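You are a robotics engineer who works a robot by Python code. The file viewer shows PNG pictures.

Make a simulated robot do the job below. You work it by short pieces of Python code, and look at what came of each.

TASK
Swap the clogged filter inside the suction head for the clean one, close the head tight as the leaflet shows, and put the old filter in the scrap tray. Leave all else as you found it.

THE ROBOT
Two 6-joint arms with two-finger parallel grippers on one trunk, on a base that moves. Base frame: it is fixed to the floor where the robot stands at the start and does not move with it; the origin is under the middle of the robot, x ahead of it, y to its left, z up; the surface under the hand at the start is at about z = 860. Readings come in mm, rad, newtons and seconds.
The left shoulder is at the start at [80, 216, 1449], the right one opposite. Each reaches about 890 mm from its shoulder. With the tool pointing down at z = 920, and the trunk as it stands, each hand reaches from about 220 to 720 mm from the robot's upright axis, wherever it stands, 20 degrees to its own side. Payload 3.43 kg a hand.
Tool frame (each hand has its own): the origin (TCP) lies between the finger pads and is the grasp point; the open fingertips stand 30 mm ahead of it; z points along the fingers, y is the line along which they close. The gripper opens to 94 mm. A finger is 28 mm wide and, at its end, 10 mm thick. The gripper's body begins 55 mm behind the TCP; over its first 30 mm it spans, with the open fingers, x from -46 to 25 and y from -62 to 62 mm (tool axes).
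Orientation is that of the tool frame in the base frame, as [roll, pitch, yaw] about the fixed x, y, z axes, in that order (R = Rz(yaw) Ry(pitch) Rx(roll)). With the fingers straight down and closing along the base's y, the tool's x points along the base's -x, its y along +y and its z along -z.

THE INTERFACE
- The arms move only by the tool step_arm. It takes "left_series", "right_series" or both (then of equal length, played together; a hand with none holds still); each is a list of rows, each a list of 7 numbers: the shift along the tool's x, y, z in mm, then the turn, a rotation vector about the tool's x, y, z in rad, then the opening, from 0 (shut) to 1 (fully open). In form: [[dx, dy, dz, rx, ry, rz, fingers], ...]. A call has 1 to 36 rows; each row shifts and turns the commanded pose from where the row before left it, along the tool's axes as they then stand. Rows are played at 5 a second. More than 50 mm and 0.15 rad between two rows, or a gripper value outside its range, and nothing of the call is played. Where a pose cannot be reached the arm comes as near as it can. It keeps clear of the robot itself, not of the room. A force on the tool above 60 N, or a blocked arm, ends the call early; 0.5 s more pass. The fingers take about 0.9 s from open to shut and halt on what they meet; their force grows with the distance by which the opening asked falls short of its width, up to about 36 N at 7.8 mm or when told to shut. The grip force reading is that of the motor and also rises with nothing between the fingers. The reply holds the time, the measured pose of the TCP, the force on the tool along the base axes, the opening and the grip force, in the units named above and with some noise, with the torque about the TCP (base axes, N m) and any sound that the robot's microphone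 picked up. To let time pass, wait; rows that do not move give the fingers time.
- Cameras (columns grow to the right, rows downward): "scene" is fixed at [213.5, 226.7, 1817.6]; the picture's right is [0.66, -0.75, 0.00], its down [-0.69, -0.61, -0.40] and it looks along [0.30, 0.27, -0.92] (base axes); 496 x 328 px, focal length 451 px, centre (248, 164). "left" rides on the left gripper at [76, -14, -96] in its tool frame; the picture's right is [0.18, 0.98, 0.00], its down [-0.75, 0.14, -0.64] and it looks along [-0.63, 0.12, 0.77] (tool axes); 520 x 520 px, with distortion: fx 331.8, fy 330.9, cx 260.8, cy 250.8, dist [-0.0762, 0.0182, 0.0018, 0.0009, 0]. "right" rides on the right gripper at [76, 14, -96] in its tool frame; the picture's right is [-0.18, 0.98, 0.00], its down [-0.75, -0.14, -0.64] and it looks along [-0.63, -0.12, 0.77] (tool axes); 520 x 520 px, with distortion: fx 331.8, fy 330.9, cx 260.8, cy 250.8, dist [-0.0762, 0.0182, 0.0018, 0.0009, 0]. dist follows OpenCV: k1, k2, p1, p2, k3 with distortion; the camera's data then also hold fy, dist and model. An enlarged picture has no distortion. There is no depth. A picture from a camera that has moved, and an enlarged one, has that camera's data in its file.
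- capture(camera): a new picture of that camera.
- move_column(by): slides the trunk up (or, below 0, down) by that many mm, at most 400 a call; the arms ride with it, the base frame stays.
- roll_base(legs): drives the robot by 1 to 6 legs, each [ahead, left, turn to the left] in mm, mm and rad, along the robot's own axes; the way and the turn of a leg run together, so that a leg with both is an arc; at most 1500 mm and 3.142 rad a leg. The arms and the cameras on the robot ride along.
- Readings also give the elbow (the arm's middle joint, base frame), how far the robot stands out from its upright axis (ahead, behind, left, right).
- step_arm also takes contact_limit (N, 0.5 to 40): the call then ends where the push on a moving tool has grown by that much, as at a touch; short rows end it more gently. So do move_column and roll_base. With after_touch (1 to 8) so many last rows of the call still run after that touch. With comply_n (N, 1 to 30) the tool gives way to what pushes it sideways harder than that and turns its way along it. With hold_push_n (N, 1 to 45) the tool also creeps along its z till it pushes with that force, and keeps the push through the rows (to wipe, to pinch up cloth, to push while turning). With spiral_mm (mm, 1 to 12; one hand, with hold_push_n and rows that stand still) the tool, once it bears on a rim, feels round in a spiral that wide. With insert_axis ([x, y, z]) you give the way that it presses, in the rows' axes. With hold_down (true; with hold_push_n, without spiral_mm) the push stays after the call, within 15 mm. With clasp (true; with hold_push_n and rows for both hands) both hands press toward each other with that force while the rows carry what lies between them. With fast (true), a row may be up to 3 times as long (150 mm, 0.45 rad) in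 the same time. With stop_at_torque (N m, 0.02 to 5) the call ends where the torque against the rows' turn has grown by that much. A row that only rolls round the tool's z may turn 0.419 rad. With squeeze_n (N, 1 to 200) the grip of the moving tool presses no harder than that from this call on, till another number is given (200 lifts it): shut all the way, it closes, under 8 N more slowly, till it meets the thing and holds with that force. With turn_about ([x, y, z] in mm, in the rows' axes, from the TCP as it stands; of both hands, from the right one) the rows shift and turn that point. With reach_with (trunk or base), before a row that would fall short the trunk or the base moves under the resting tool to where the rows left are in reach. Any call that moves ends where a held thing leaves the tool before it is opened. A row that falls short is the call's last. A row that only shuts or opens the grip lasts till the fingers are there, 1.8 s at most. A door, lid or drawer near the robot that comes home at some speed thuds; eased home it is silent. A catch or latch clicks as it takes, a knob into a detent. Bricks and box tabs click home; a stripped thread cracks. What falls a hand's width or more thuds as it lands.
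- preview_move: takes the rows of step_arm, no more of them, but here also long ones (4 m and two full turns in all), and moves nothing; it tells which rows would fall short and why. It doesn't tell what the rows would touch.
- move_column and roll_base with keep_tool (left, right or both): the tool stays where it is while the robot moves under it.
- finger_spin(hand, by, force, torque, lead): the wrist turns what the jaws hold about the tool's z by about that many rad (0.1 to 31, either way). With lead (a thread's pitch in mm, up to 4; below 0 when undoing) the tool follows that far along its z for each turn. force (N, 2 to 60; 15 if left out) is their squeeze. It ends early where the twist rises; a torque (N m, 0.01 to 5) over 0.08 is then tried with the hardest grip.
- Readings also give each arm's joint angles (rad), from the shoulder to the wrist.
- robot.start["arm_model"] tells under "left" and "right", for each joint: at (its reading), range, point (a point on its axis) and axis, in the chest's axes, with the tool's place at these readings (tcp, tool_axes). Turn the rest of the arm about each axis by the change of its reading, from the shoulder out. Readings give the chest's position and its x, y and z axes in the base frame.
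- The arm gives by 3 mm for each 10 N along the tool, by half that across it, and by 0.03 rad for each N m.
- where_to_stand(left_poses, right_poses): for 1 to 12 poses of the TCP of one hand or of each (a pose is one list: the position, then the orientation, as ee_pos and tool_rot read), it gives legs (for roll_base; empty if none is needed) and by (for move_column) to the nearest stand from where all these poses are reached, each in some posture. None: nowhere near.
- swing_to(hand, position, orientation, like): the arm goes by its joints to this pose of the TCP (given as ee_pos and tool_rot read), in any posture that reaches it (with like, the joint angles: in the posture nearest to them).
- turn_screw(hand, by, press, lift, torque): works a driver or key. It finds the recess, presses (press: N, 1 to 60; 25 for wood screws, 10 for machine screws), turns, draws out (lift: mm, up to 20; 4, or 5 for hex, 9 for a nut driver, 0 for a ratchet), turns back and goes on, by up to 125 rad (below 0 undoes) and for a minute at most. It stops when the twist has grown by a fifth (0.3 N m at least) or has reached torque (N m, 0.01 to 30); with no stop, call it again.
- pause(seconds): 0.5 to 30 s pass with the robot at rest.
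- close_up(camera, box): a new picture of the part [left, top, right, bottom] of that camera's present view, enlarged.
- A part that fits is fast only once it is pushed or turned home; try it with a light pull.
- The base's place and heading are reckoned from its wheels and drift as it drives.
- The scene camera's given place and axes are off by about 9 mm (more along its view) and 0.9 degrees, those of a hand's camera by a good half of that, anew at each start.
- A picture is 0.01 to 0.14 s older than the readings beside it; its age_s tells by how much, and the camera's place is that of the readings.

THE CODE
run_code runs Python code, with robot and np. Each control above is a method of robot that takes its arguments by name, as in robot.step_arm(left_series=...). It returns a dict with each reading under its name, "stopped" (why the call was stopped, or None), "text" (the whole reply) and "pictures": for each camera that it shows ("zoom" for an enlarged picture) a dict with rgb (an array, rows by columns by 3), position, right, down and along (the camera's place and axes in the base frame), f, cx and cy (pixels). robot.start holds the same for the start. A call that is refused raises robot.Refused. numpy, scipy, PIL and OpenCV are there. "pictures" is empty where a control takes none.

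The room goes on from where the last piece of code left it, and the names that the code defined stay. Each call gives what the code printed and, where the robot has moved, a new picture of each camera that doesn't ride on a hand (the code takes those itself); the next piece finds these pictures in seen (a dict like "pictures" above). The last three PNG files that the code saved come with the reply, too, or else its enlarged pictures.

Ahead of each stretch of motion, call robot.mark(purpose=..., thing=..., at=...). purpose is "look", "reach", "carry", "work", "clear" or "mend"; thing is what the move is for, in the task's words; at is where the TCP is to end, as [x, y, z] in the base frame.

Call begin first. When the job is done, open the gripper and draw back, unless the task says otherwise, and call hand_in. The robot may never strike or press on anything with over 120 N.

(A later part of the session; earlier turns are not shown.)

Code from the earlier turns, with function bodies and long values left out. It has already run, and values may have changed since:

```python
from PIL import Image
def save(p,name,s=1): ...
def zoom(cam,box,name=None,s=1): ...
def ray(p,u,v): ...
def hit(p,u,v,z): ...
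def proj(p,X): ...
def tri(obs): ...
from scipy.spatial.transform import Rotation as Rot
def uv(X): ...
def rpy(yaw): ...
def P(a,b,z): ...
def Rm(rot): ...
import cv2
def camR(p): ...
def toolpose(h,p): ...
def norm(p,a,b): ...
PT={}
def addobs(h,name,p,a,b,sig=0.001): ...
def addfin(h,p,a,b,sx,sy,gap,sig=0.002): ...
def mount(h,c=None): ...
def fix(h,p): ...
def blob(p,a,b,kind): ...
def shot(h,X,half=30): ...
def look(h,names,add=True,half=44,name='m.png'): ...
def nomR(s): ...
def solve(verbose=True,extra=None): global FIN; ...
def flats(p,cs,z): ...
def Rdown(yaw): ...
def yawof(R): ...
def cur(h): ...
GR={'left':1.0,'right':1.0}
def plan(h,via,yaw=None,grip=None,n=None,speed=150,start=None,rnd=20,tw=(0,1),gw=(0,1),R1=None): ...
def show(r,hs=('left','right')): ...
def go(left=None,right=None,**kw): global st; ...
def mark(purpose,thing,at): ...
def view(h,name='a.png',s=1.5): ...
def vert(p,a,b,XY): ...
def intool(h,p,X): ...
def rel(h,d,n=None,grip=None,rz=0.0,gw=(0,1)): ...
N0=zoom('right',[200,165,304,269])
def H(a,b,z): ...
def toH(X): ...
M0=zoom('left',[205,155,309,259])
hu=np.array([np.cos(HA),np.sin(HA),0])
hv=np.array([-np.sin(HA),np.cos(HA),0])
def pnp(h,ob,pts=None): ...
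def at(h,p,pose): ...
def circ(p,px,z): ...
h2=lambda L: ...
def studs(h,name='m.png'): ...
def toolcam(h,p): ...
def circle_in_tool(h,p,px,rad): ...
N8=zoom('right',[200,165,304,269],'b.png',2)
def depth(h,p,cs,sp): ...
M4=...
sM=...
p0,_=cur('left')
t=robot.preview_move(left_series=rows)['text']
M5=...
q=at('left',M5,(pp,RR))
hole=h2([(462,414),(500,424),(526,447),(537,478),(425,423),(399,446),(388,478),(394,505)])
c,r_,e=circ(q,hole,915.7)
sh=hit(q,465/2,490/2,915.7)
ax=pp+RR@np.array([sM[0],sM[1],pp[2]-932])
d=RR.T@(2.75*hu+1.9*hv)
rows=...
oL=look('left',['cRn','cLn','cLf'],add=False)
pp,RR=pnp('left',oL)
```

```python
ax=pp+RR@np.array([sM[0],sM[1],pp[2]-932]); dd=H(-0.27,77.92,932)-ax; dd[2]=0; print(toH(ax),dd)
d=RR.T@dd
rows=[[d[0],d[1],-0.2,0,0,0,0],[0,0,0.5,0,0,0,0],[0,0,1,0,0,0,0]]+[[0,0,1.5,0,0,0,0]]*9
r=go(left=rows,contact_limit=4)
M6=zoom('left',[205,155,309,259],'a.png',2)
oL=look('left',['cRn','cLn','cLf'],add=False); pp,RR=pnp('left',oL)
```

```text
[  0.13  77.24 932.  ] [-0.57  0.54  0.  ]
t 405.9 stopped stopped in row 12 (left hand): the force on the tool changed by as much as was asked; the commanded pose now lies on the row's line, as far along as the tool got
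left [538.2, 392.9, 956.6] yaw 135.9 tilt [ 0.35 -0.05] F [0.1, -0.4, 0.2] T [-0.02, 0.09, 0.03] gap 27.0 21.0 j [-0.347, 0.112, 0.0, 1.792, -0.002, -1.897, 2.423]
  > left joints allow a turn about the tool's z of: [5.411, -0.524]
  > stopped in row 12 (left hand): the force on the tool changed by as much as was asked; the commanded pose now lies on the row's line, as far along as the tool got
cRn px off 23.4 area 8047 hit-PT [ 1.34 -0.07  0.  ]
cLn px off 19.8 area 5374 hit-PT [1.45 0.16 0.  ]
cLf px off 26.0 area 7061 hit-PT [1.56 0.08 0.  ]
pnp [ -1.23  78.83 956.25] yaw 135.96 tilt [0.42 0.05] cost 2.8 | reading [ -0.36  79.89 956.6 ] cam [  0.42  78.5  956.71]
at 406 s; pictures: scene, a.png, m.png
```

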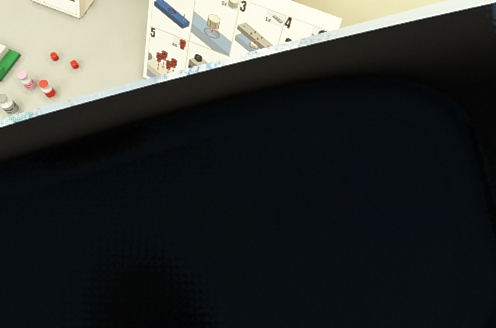

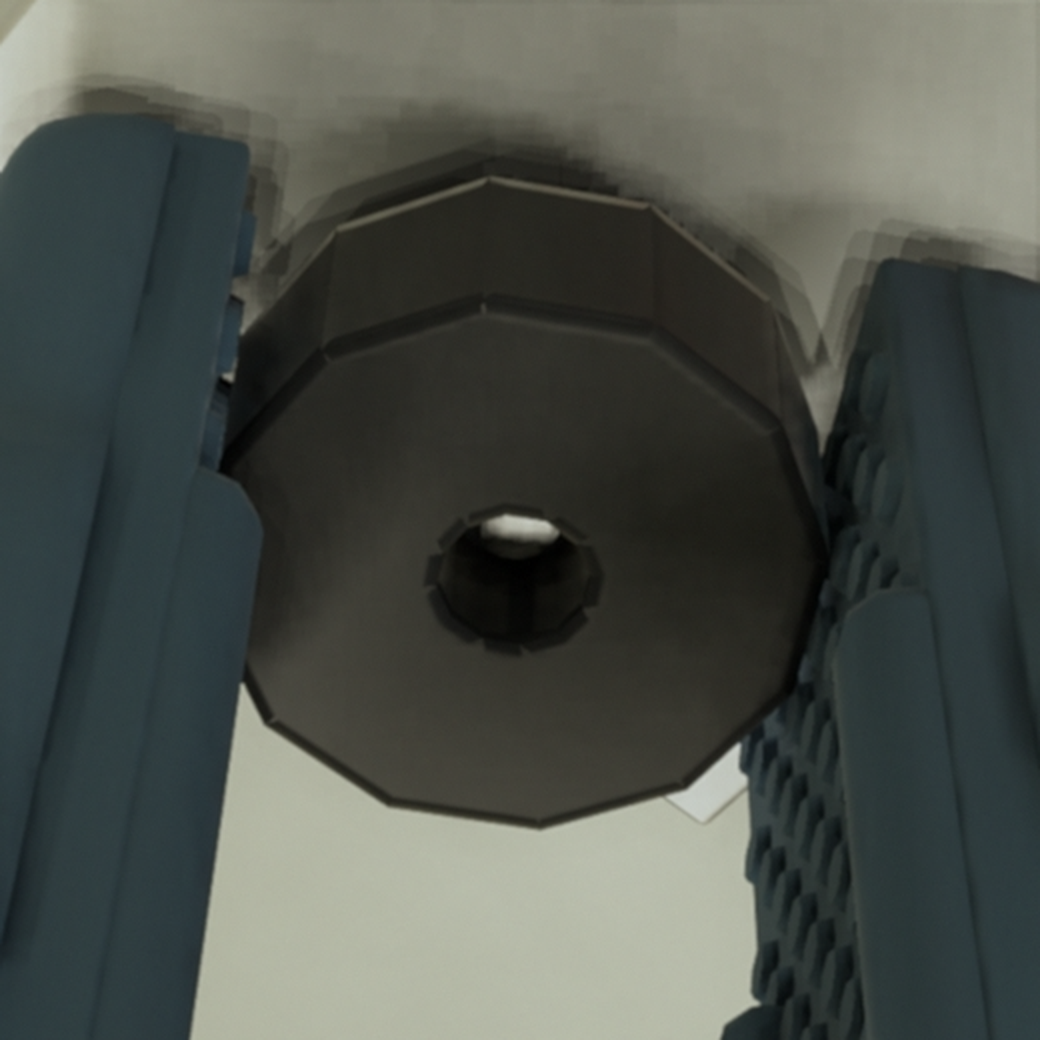

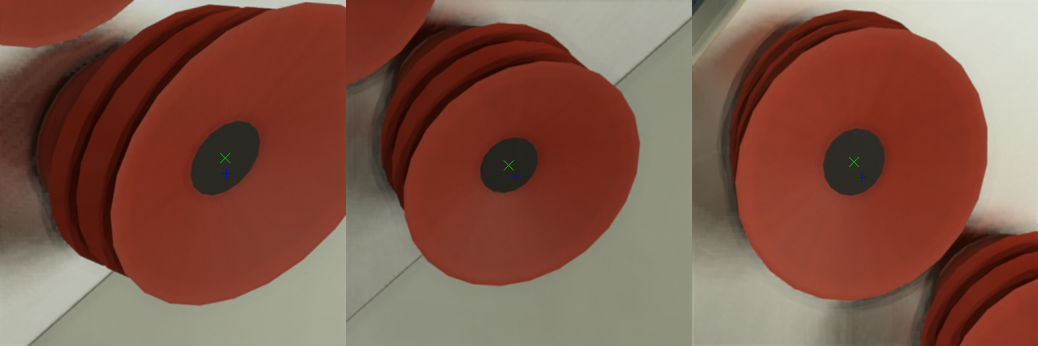

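```python
mark('work','left thumb nut',PT['sL']+[0,0,20])
r=robot.finger_spin(hand='left',by=31,force=20,torque=0.6,lead=1.0); st=r; show(r,['left'])
M7=zoom('left',[205,155,309,259],'b.png',2)
view('left','a.png')
```

```text
t 465.9 stopped None
left [540.0, 391.5, 951.9] yaw -154.6 tilt [-0.05 -0.7 ] F [-0.9, -0.1, 1.1] T [-0.02, -0.05, 0.04] gap 42.1 0.0 j [-0.34, 0.117, 0.0, 1.775, 0.014, -1.894, -2.649]
  > left_mean force: [-0.26, 0.1, -0.72]
  > right_mean force: [-0.23, 0.13, 0.14]
  > fingers rolled: 20.769
  > strokes: 7
at 466 s; pictures: scene, b.png, a.png
```

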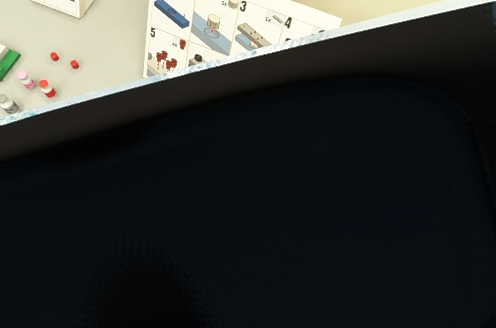

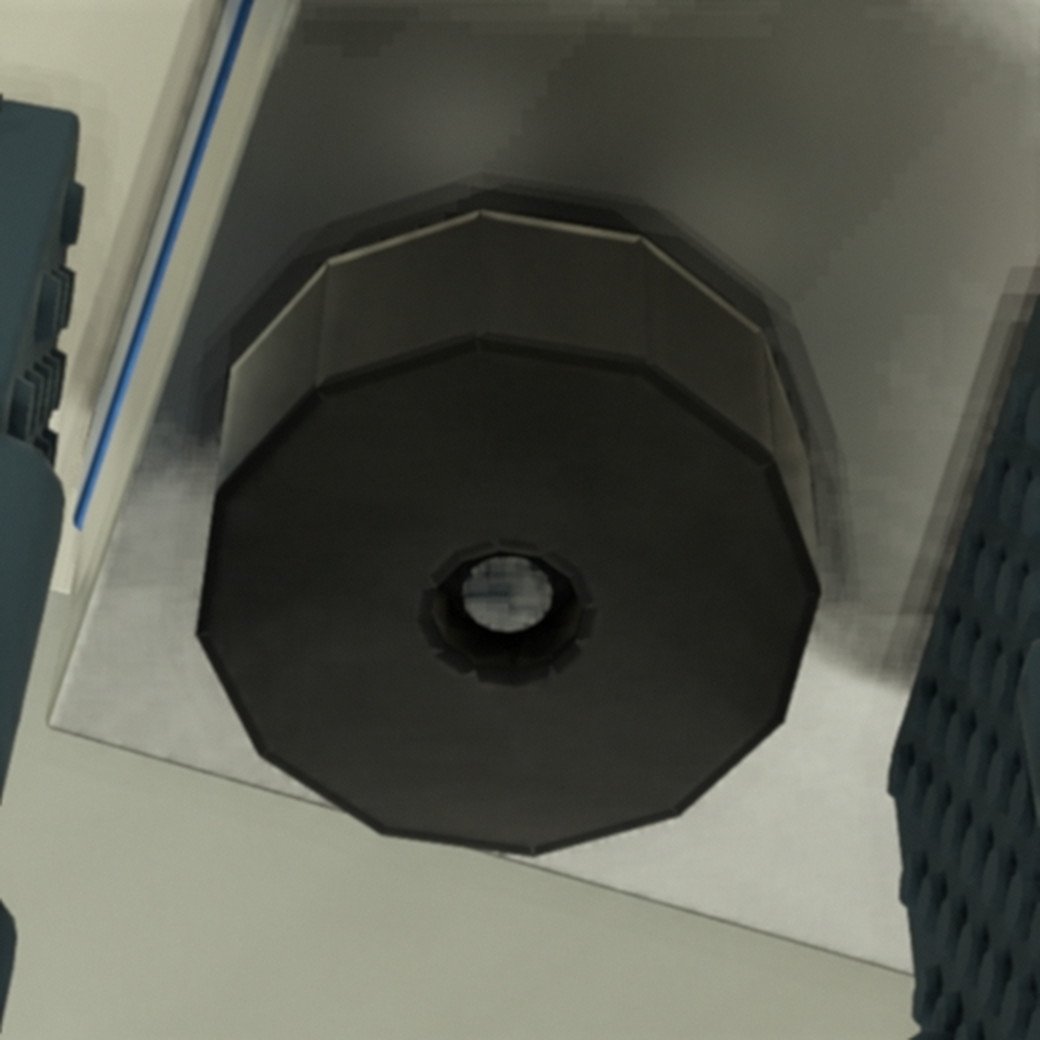

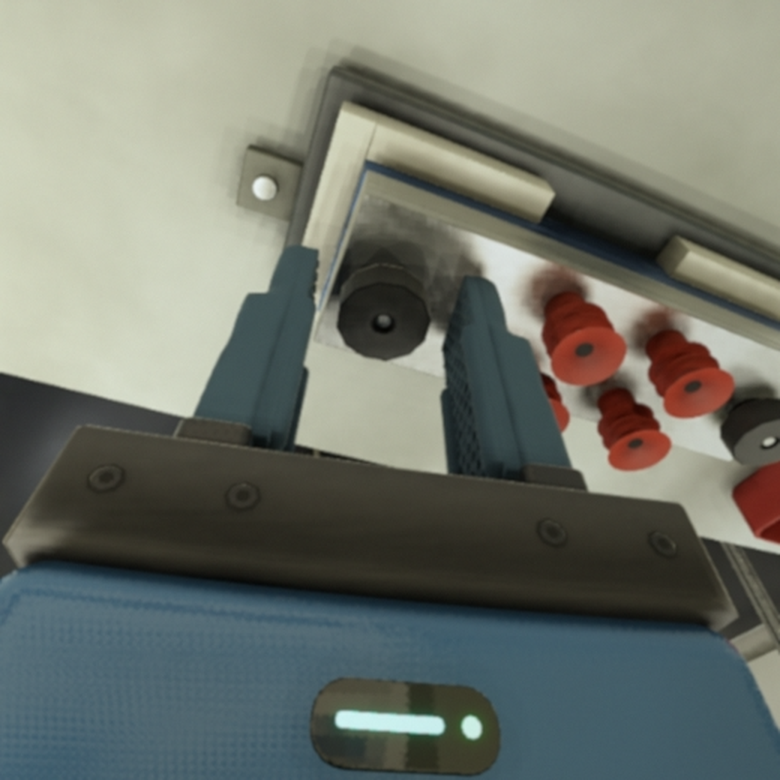

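```python
r=robot.finger_spin(hand='left',by=10,force=20,torque=0.6,lead=1.0); st=r; show(r,['left'])
M8=zoom('left',[205,155,309,259],'b.png',2)
view('left','a.png')
```

```text
t 500.7 stopped it turns too hard, or the strokes slip, at about 0.31 N m
left [540.2, 392.0, 950.8] yaw -78.5 tilt [-0.17 -0.79] F [0.1, -1.0, -0.3] T [0.0, 0.03, 0.0] gap 42.1 0.1 j [-0.34, 0.117, 0.0, 1.766, 0.014, -1.887, -1.318]
  > left_mean force: [-0.18, 0.16, 0.12]
  > right_mean force: [0.08, 0.1, -0.06]
  > fingers rolled: 4.73
  > strokes: 4
  > stopped: it turns too hard, or the strokes slip, at about 0.31 N m
at 501 s; pictures: scene, b.png, a.png
```

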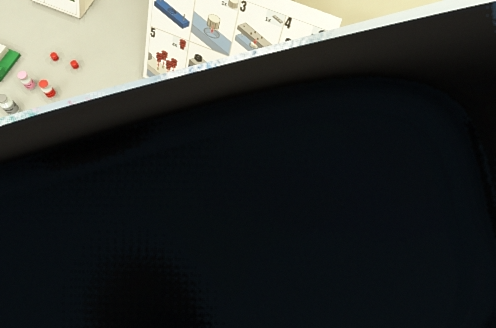

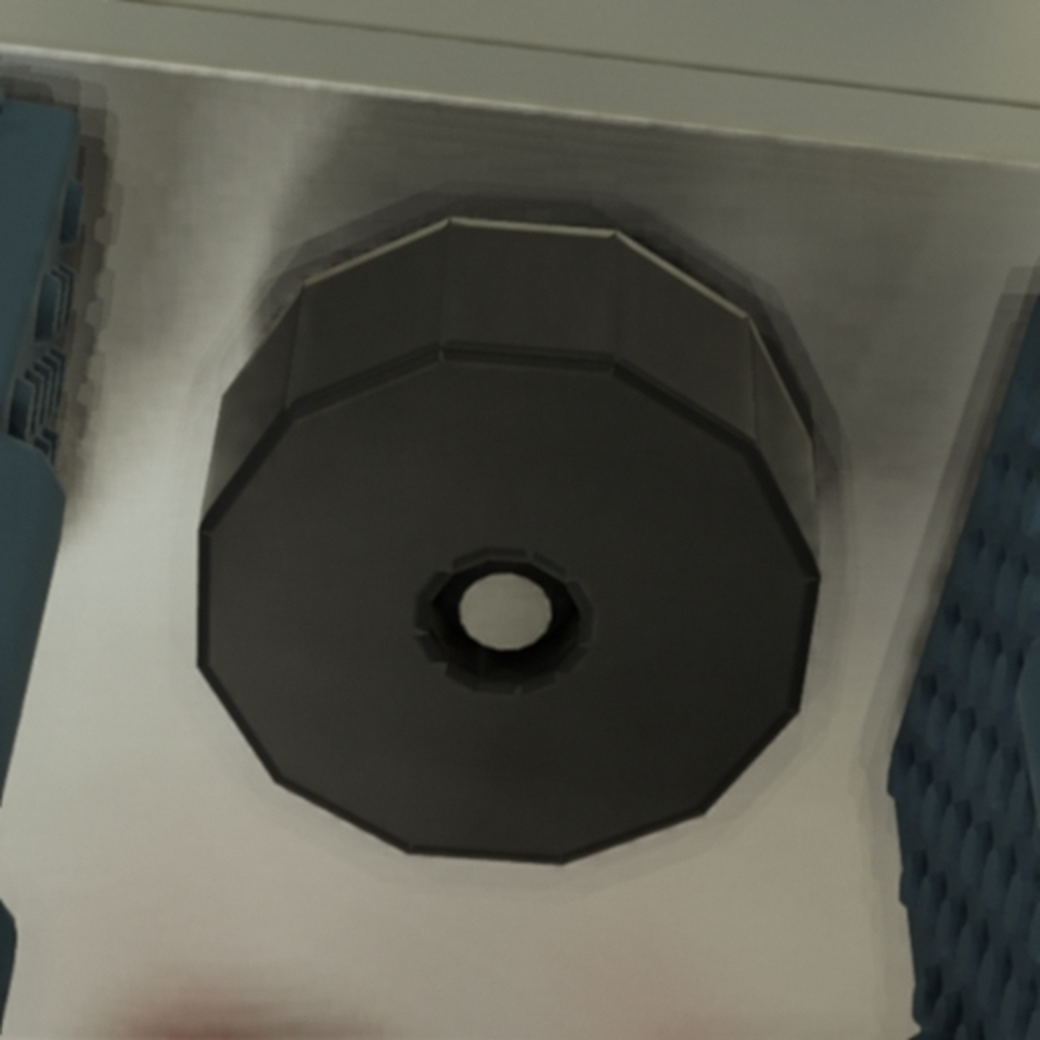

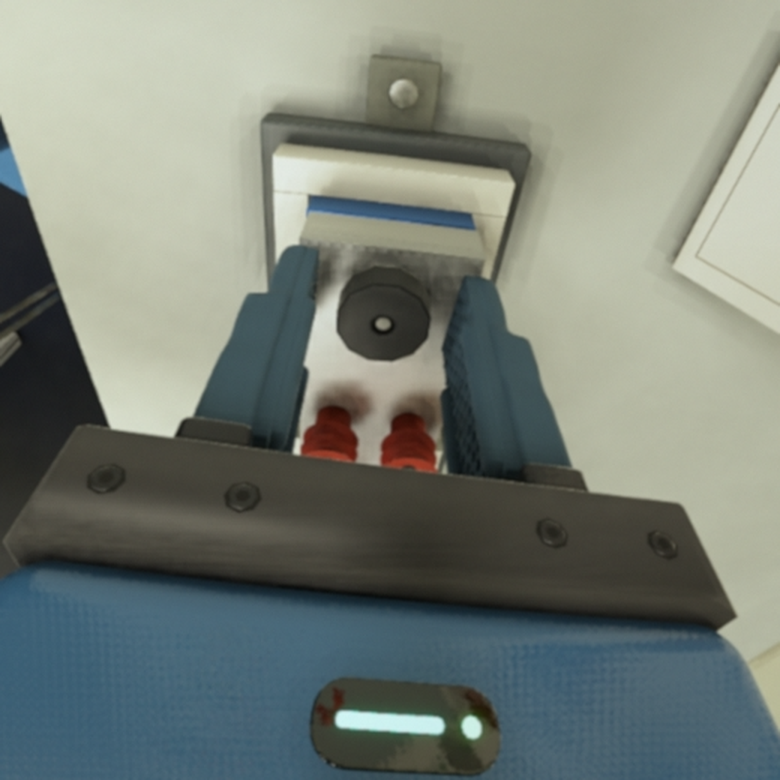

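```python
x,y,a=blob(M8,253,306,'bright')
print('left now',depth('left',M8,h2([(442,343),(615,356),(756,437),(821,577),(799,713),(705,815),(562,865),(408,853),(275,781),(197,666),(199,529),(285,403)]),(x,y)))
zoom('left',[180,90,340,250],'a.png',2)
zoom('right',[400,0,520,120],'b.png',2)
```

```text
left now ('nut in tool', array([-0.63, -0.06, 18.22]), 'top over stud tip 0.65', 'off 0.12', 'phase 2.6')
at 501 s; pictures: a.png, b.png
```

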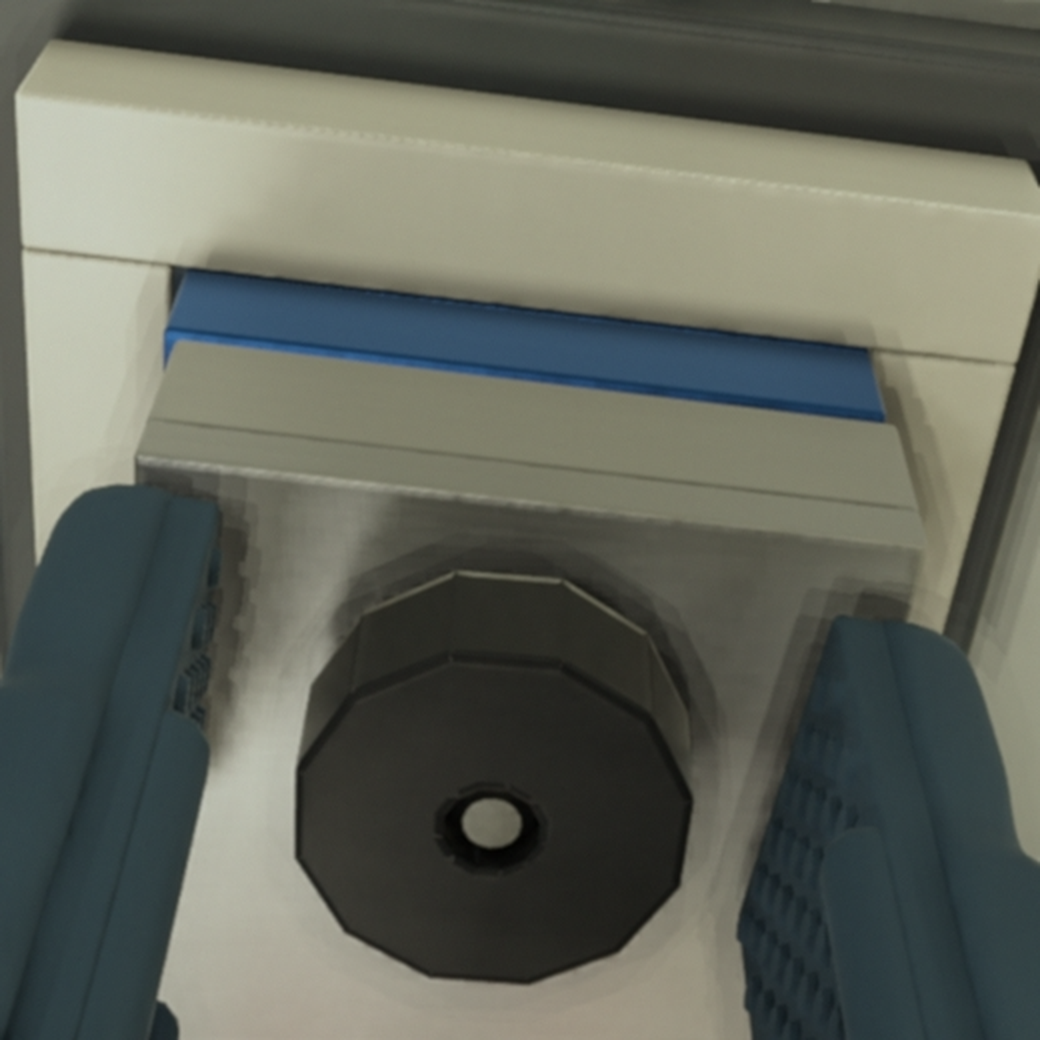

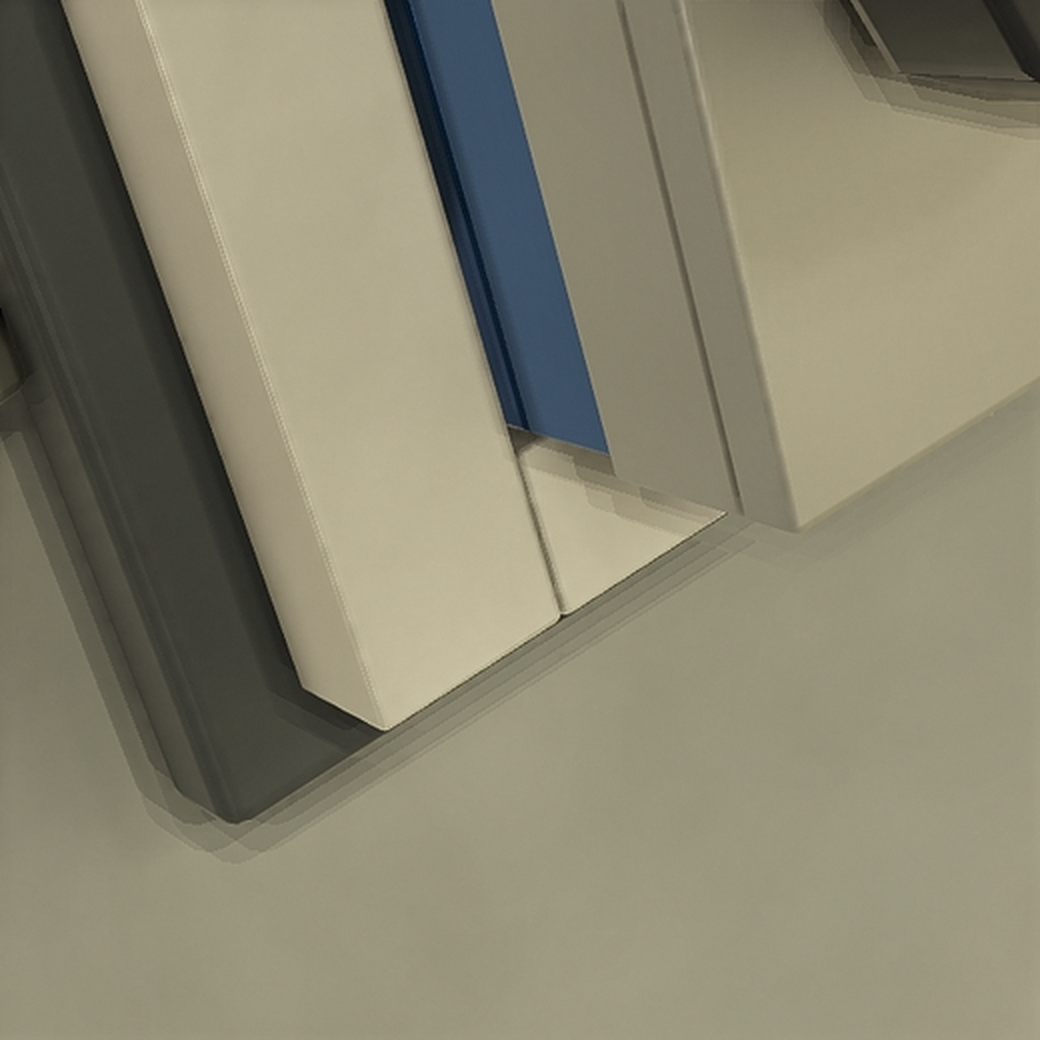

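```python
def topview(h,p,s):
    q=toolcam(h,p); c=Rdown(0)@np.array(s); yw=yawof(toolpose(h,p)[1]); N=340
    g=np.linspace(-5.5,5.5,N); X,Y=np.meshgrid(g,-g); Rz=Rot.from_rotvec([0,0,-yw]).as_matrix()
    Pw=np.stack([X,Y,0*X],-1)@Rz.T+c+[0,0,0.3]; d=Pw-q['position']
    mx=q['cx']+q['f']*(d@q['right'])/(d@q['along']); my=q['cy']+q['f']*(d@q['down'])/(d@q['along'])
    im=cv2.remap(p['rgb'].astype('float32').mean(2),mx.astype('float32'),my.astype('float32'),cv2.INTER_CUBIC)
    m=np.median(im[:40,:40]); return np.clip((im/m-0.3)*200,0,255).astype('uint8')
A=[topview('left',M0,[-1.07,0.44,20.68]),topview('left',M8,[-0.63,-0.06,18.22])]
B=[topview('right',N0,[0.88,0.17,19.09]),topview('right',N8,[-0.34,-0.34,19.91])]
Image.fromarray(np.vstack([np.hstack(A),np.hstack(B)])).resize((1020,1020),Image.LANCZOS).save('a.png')
```

```text
at 501 s; pictures: a.png
```

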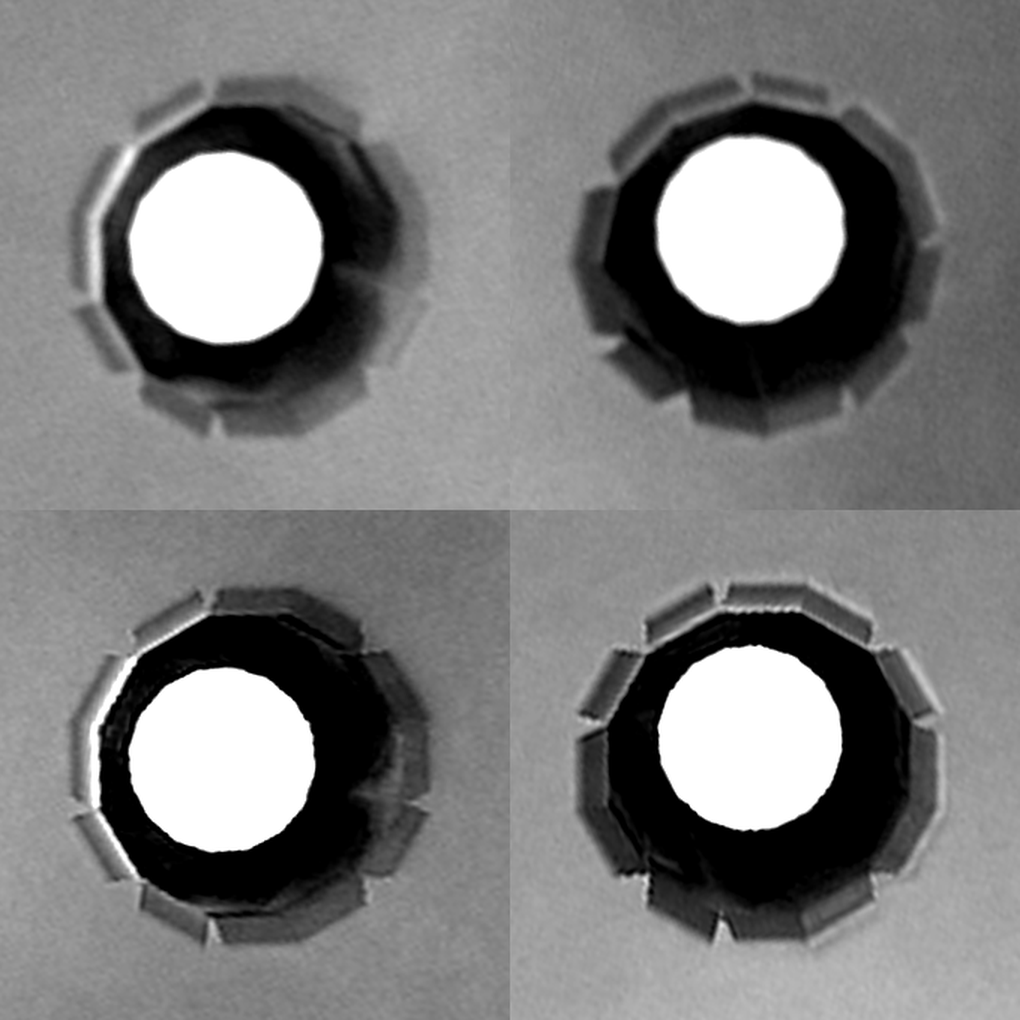

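```python
GR['left']=42.1/94
p0,_=cur('left')
end=H(40,170,1000)
mark('clear','left thumb nut',end)
rows=plan('left',[p0*[1,1,0]+[0,0,984],H(20,130,992),end],yaw=np.radians(-20),grip=1.0,n=12,rnd=20,tw=(0.25,1),gw=(0.4,0.6))
t=robot.preview_move(left_series=rows)['text']; print(t)
if 'every row' not in t:
    end=H(20,180,985); mark('clear','left thumb nut',end)
    rows=plan('left',[p0*[1,1,0]+[0,0,983],end],yaw=np.radians(-20),grip=1.0,n=12,rnd=20,tw=(0.25,1),gw=(0.4,0.6))
    t=robot.preview_move(left_series=rows)['text']; print(t)
if 'every row' in t:
    r=go(left=rows)
    view('left','a.png'); view('right','b.png')
```

```text
every row is in reach
Traceback (most recent call last):
  File "code64", line 13, in <module>
    r=go(left=rows)
  File "code13", line 40, in go
    r=robot.step_arm(**a,**kw); st=r
Refused: row 7 steps farther than a row can; nothing moved
at 501 s; pictures: scene
```

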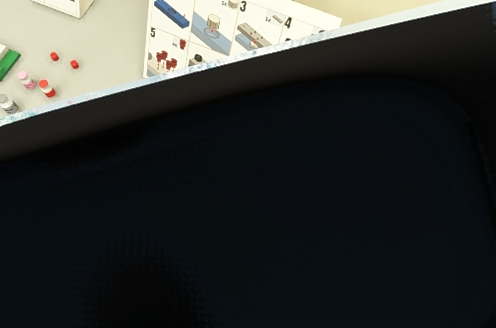

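```python
rows=plan('left',[p0*[1,1,0]+[0,0,984],H(20,130,992),end],yaw=np.radians(-20),grip=1.0,n=15,rnd=20,tw=(0.25,1),gw=(0.4,0.6))
t=robot.preview_move(left_series=rows)['text']; print(t,np.abs(np.array(rows)).max(0))
if 'every row' in t:
    r=go(left=rows)
    view('left','a.png'); view('right','b.png')
```

```text
every row is in reach [11.48  8.71  9.    0.    0.    0.14  1.  ]
t 504.3 stopped None
left [551.6, 491.8, 998.9] yaw -19.9 tilt [0.12 0.17] F [-0.3, 0.0, 0.3] T [-0.02, 0.01, 0.05] gap 94.0 0.2 j [-0.105, 0.199, 0.0, 1.815, -0.002, -2.011, -0.536]
  > left joints allow a turn about the tool's z of: [0.0, 0.0]
at 504 s; pictures: scene, a.png, b.png
```

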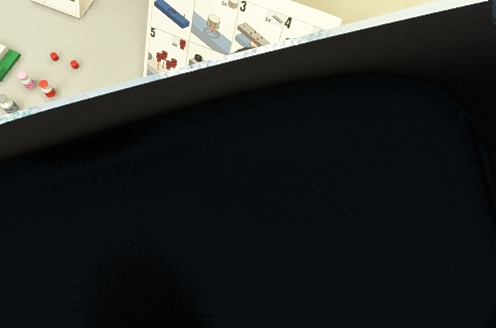

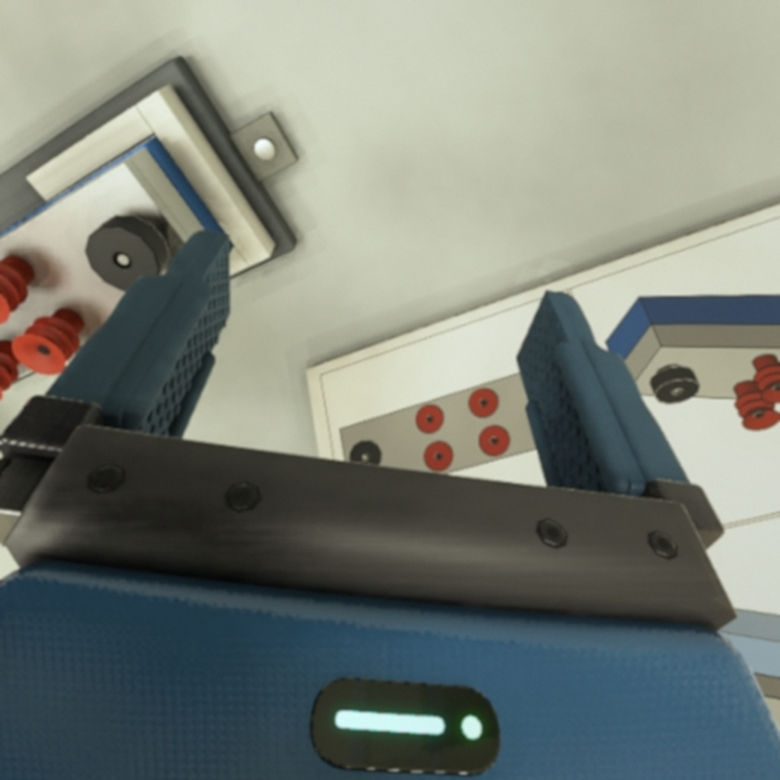

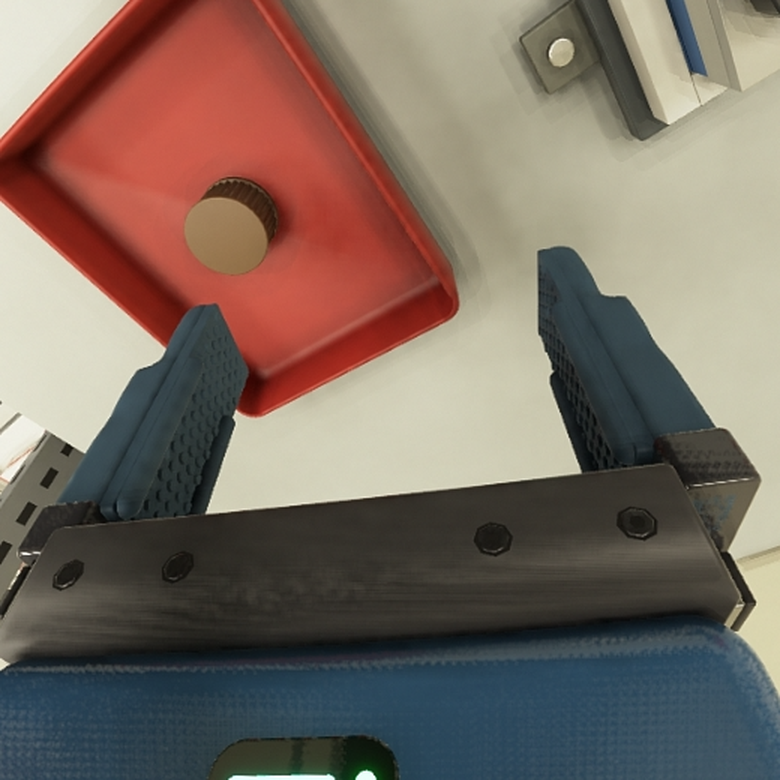

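Request:
hand_in()

```text
Handed in.
```

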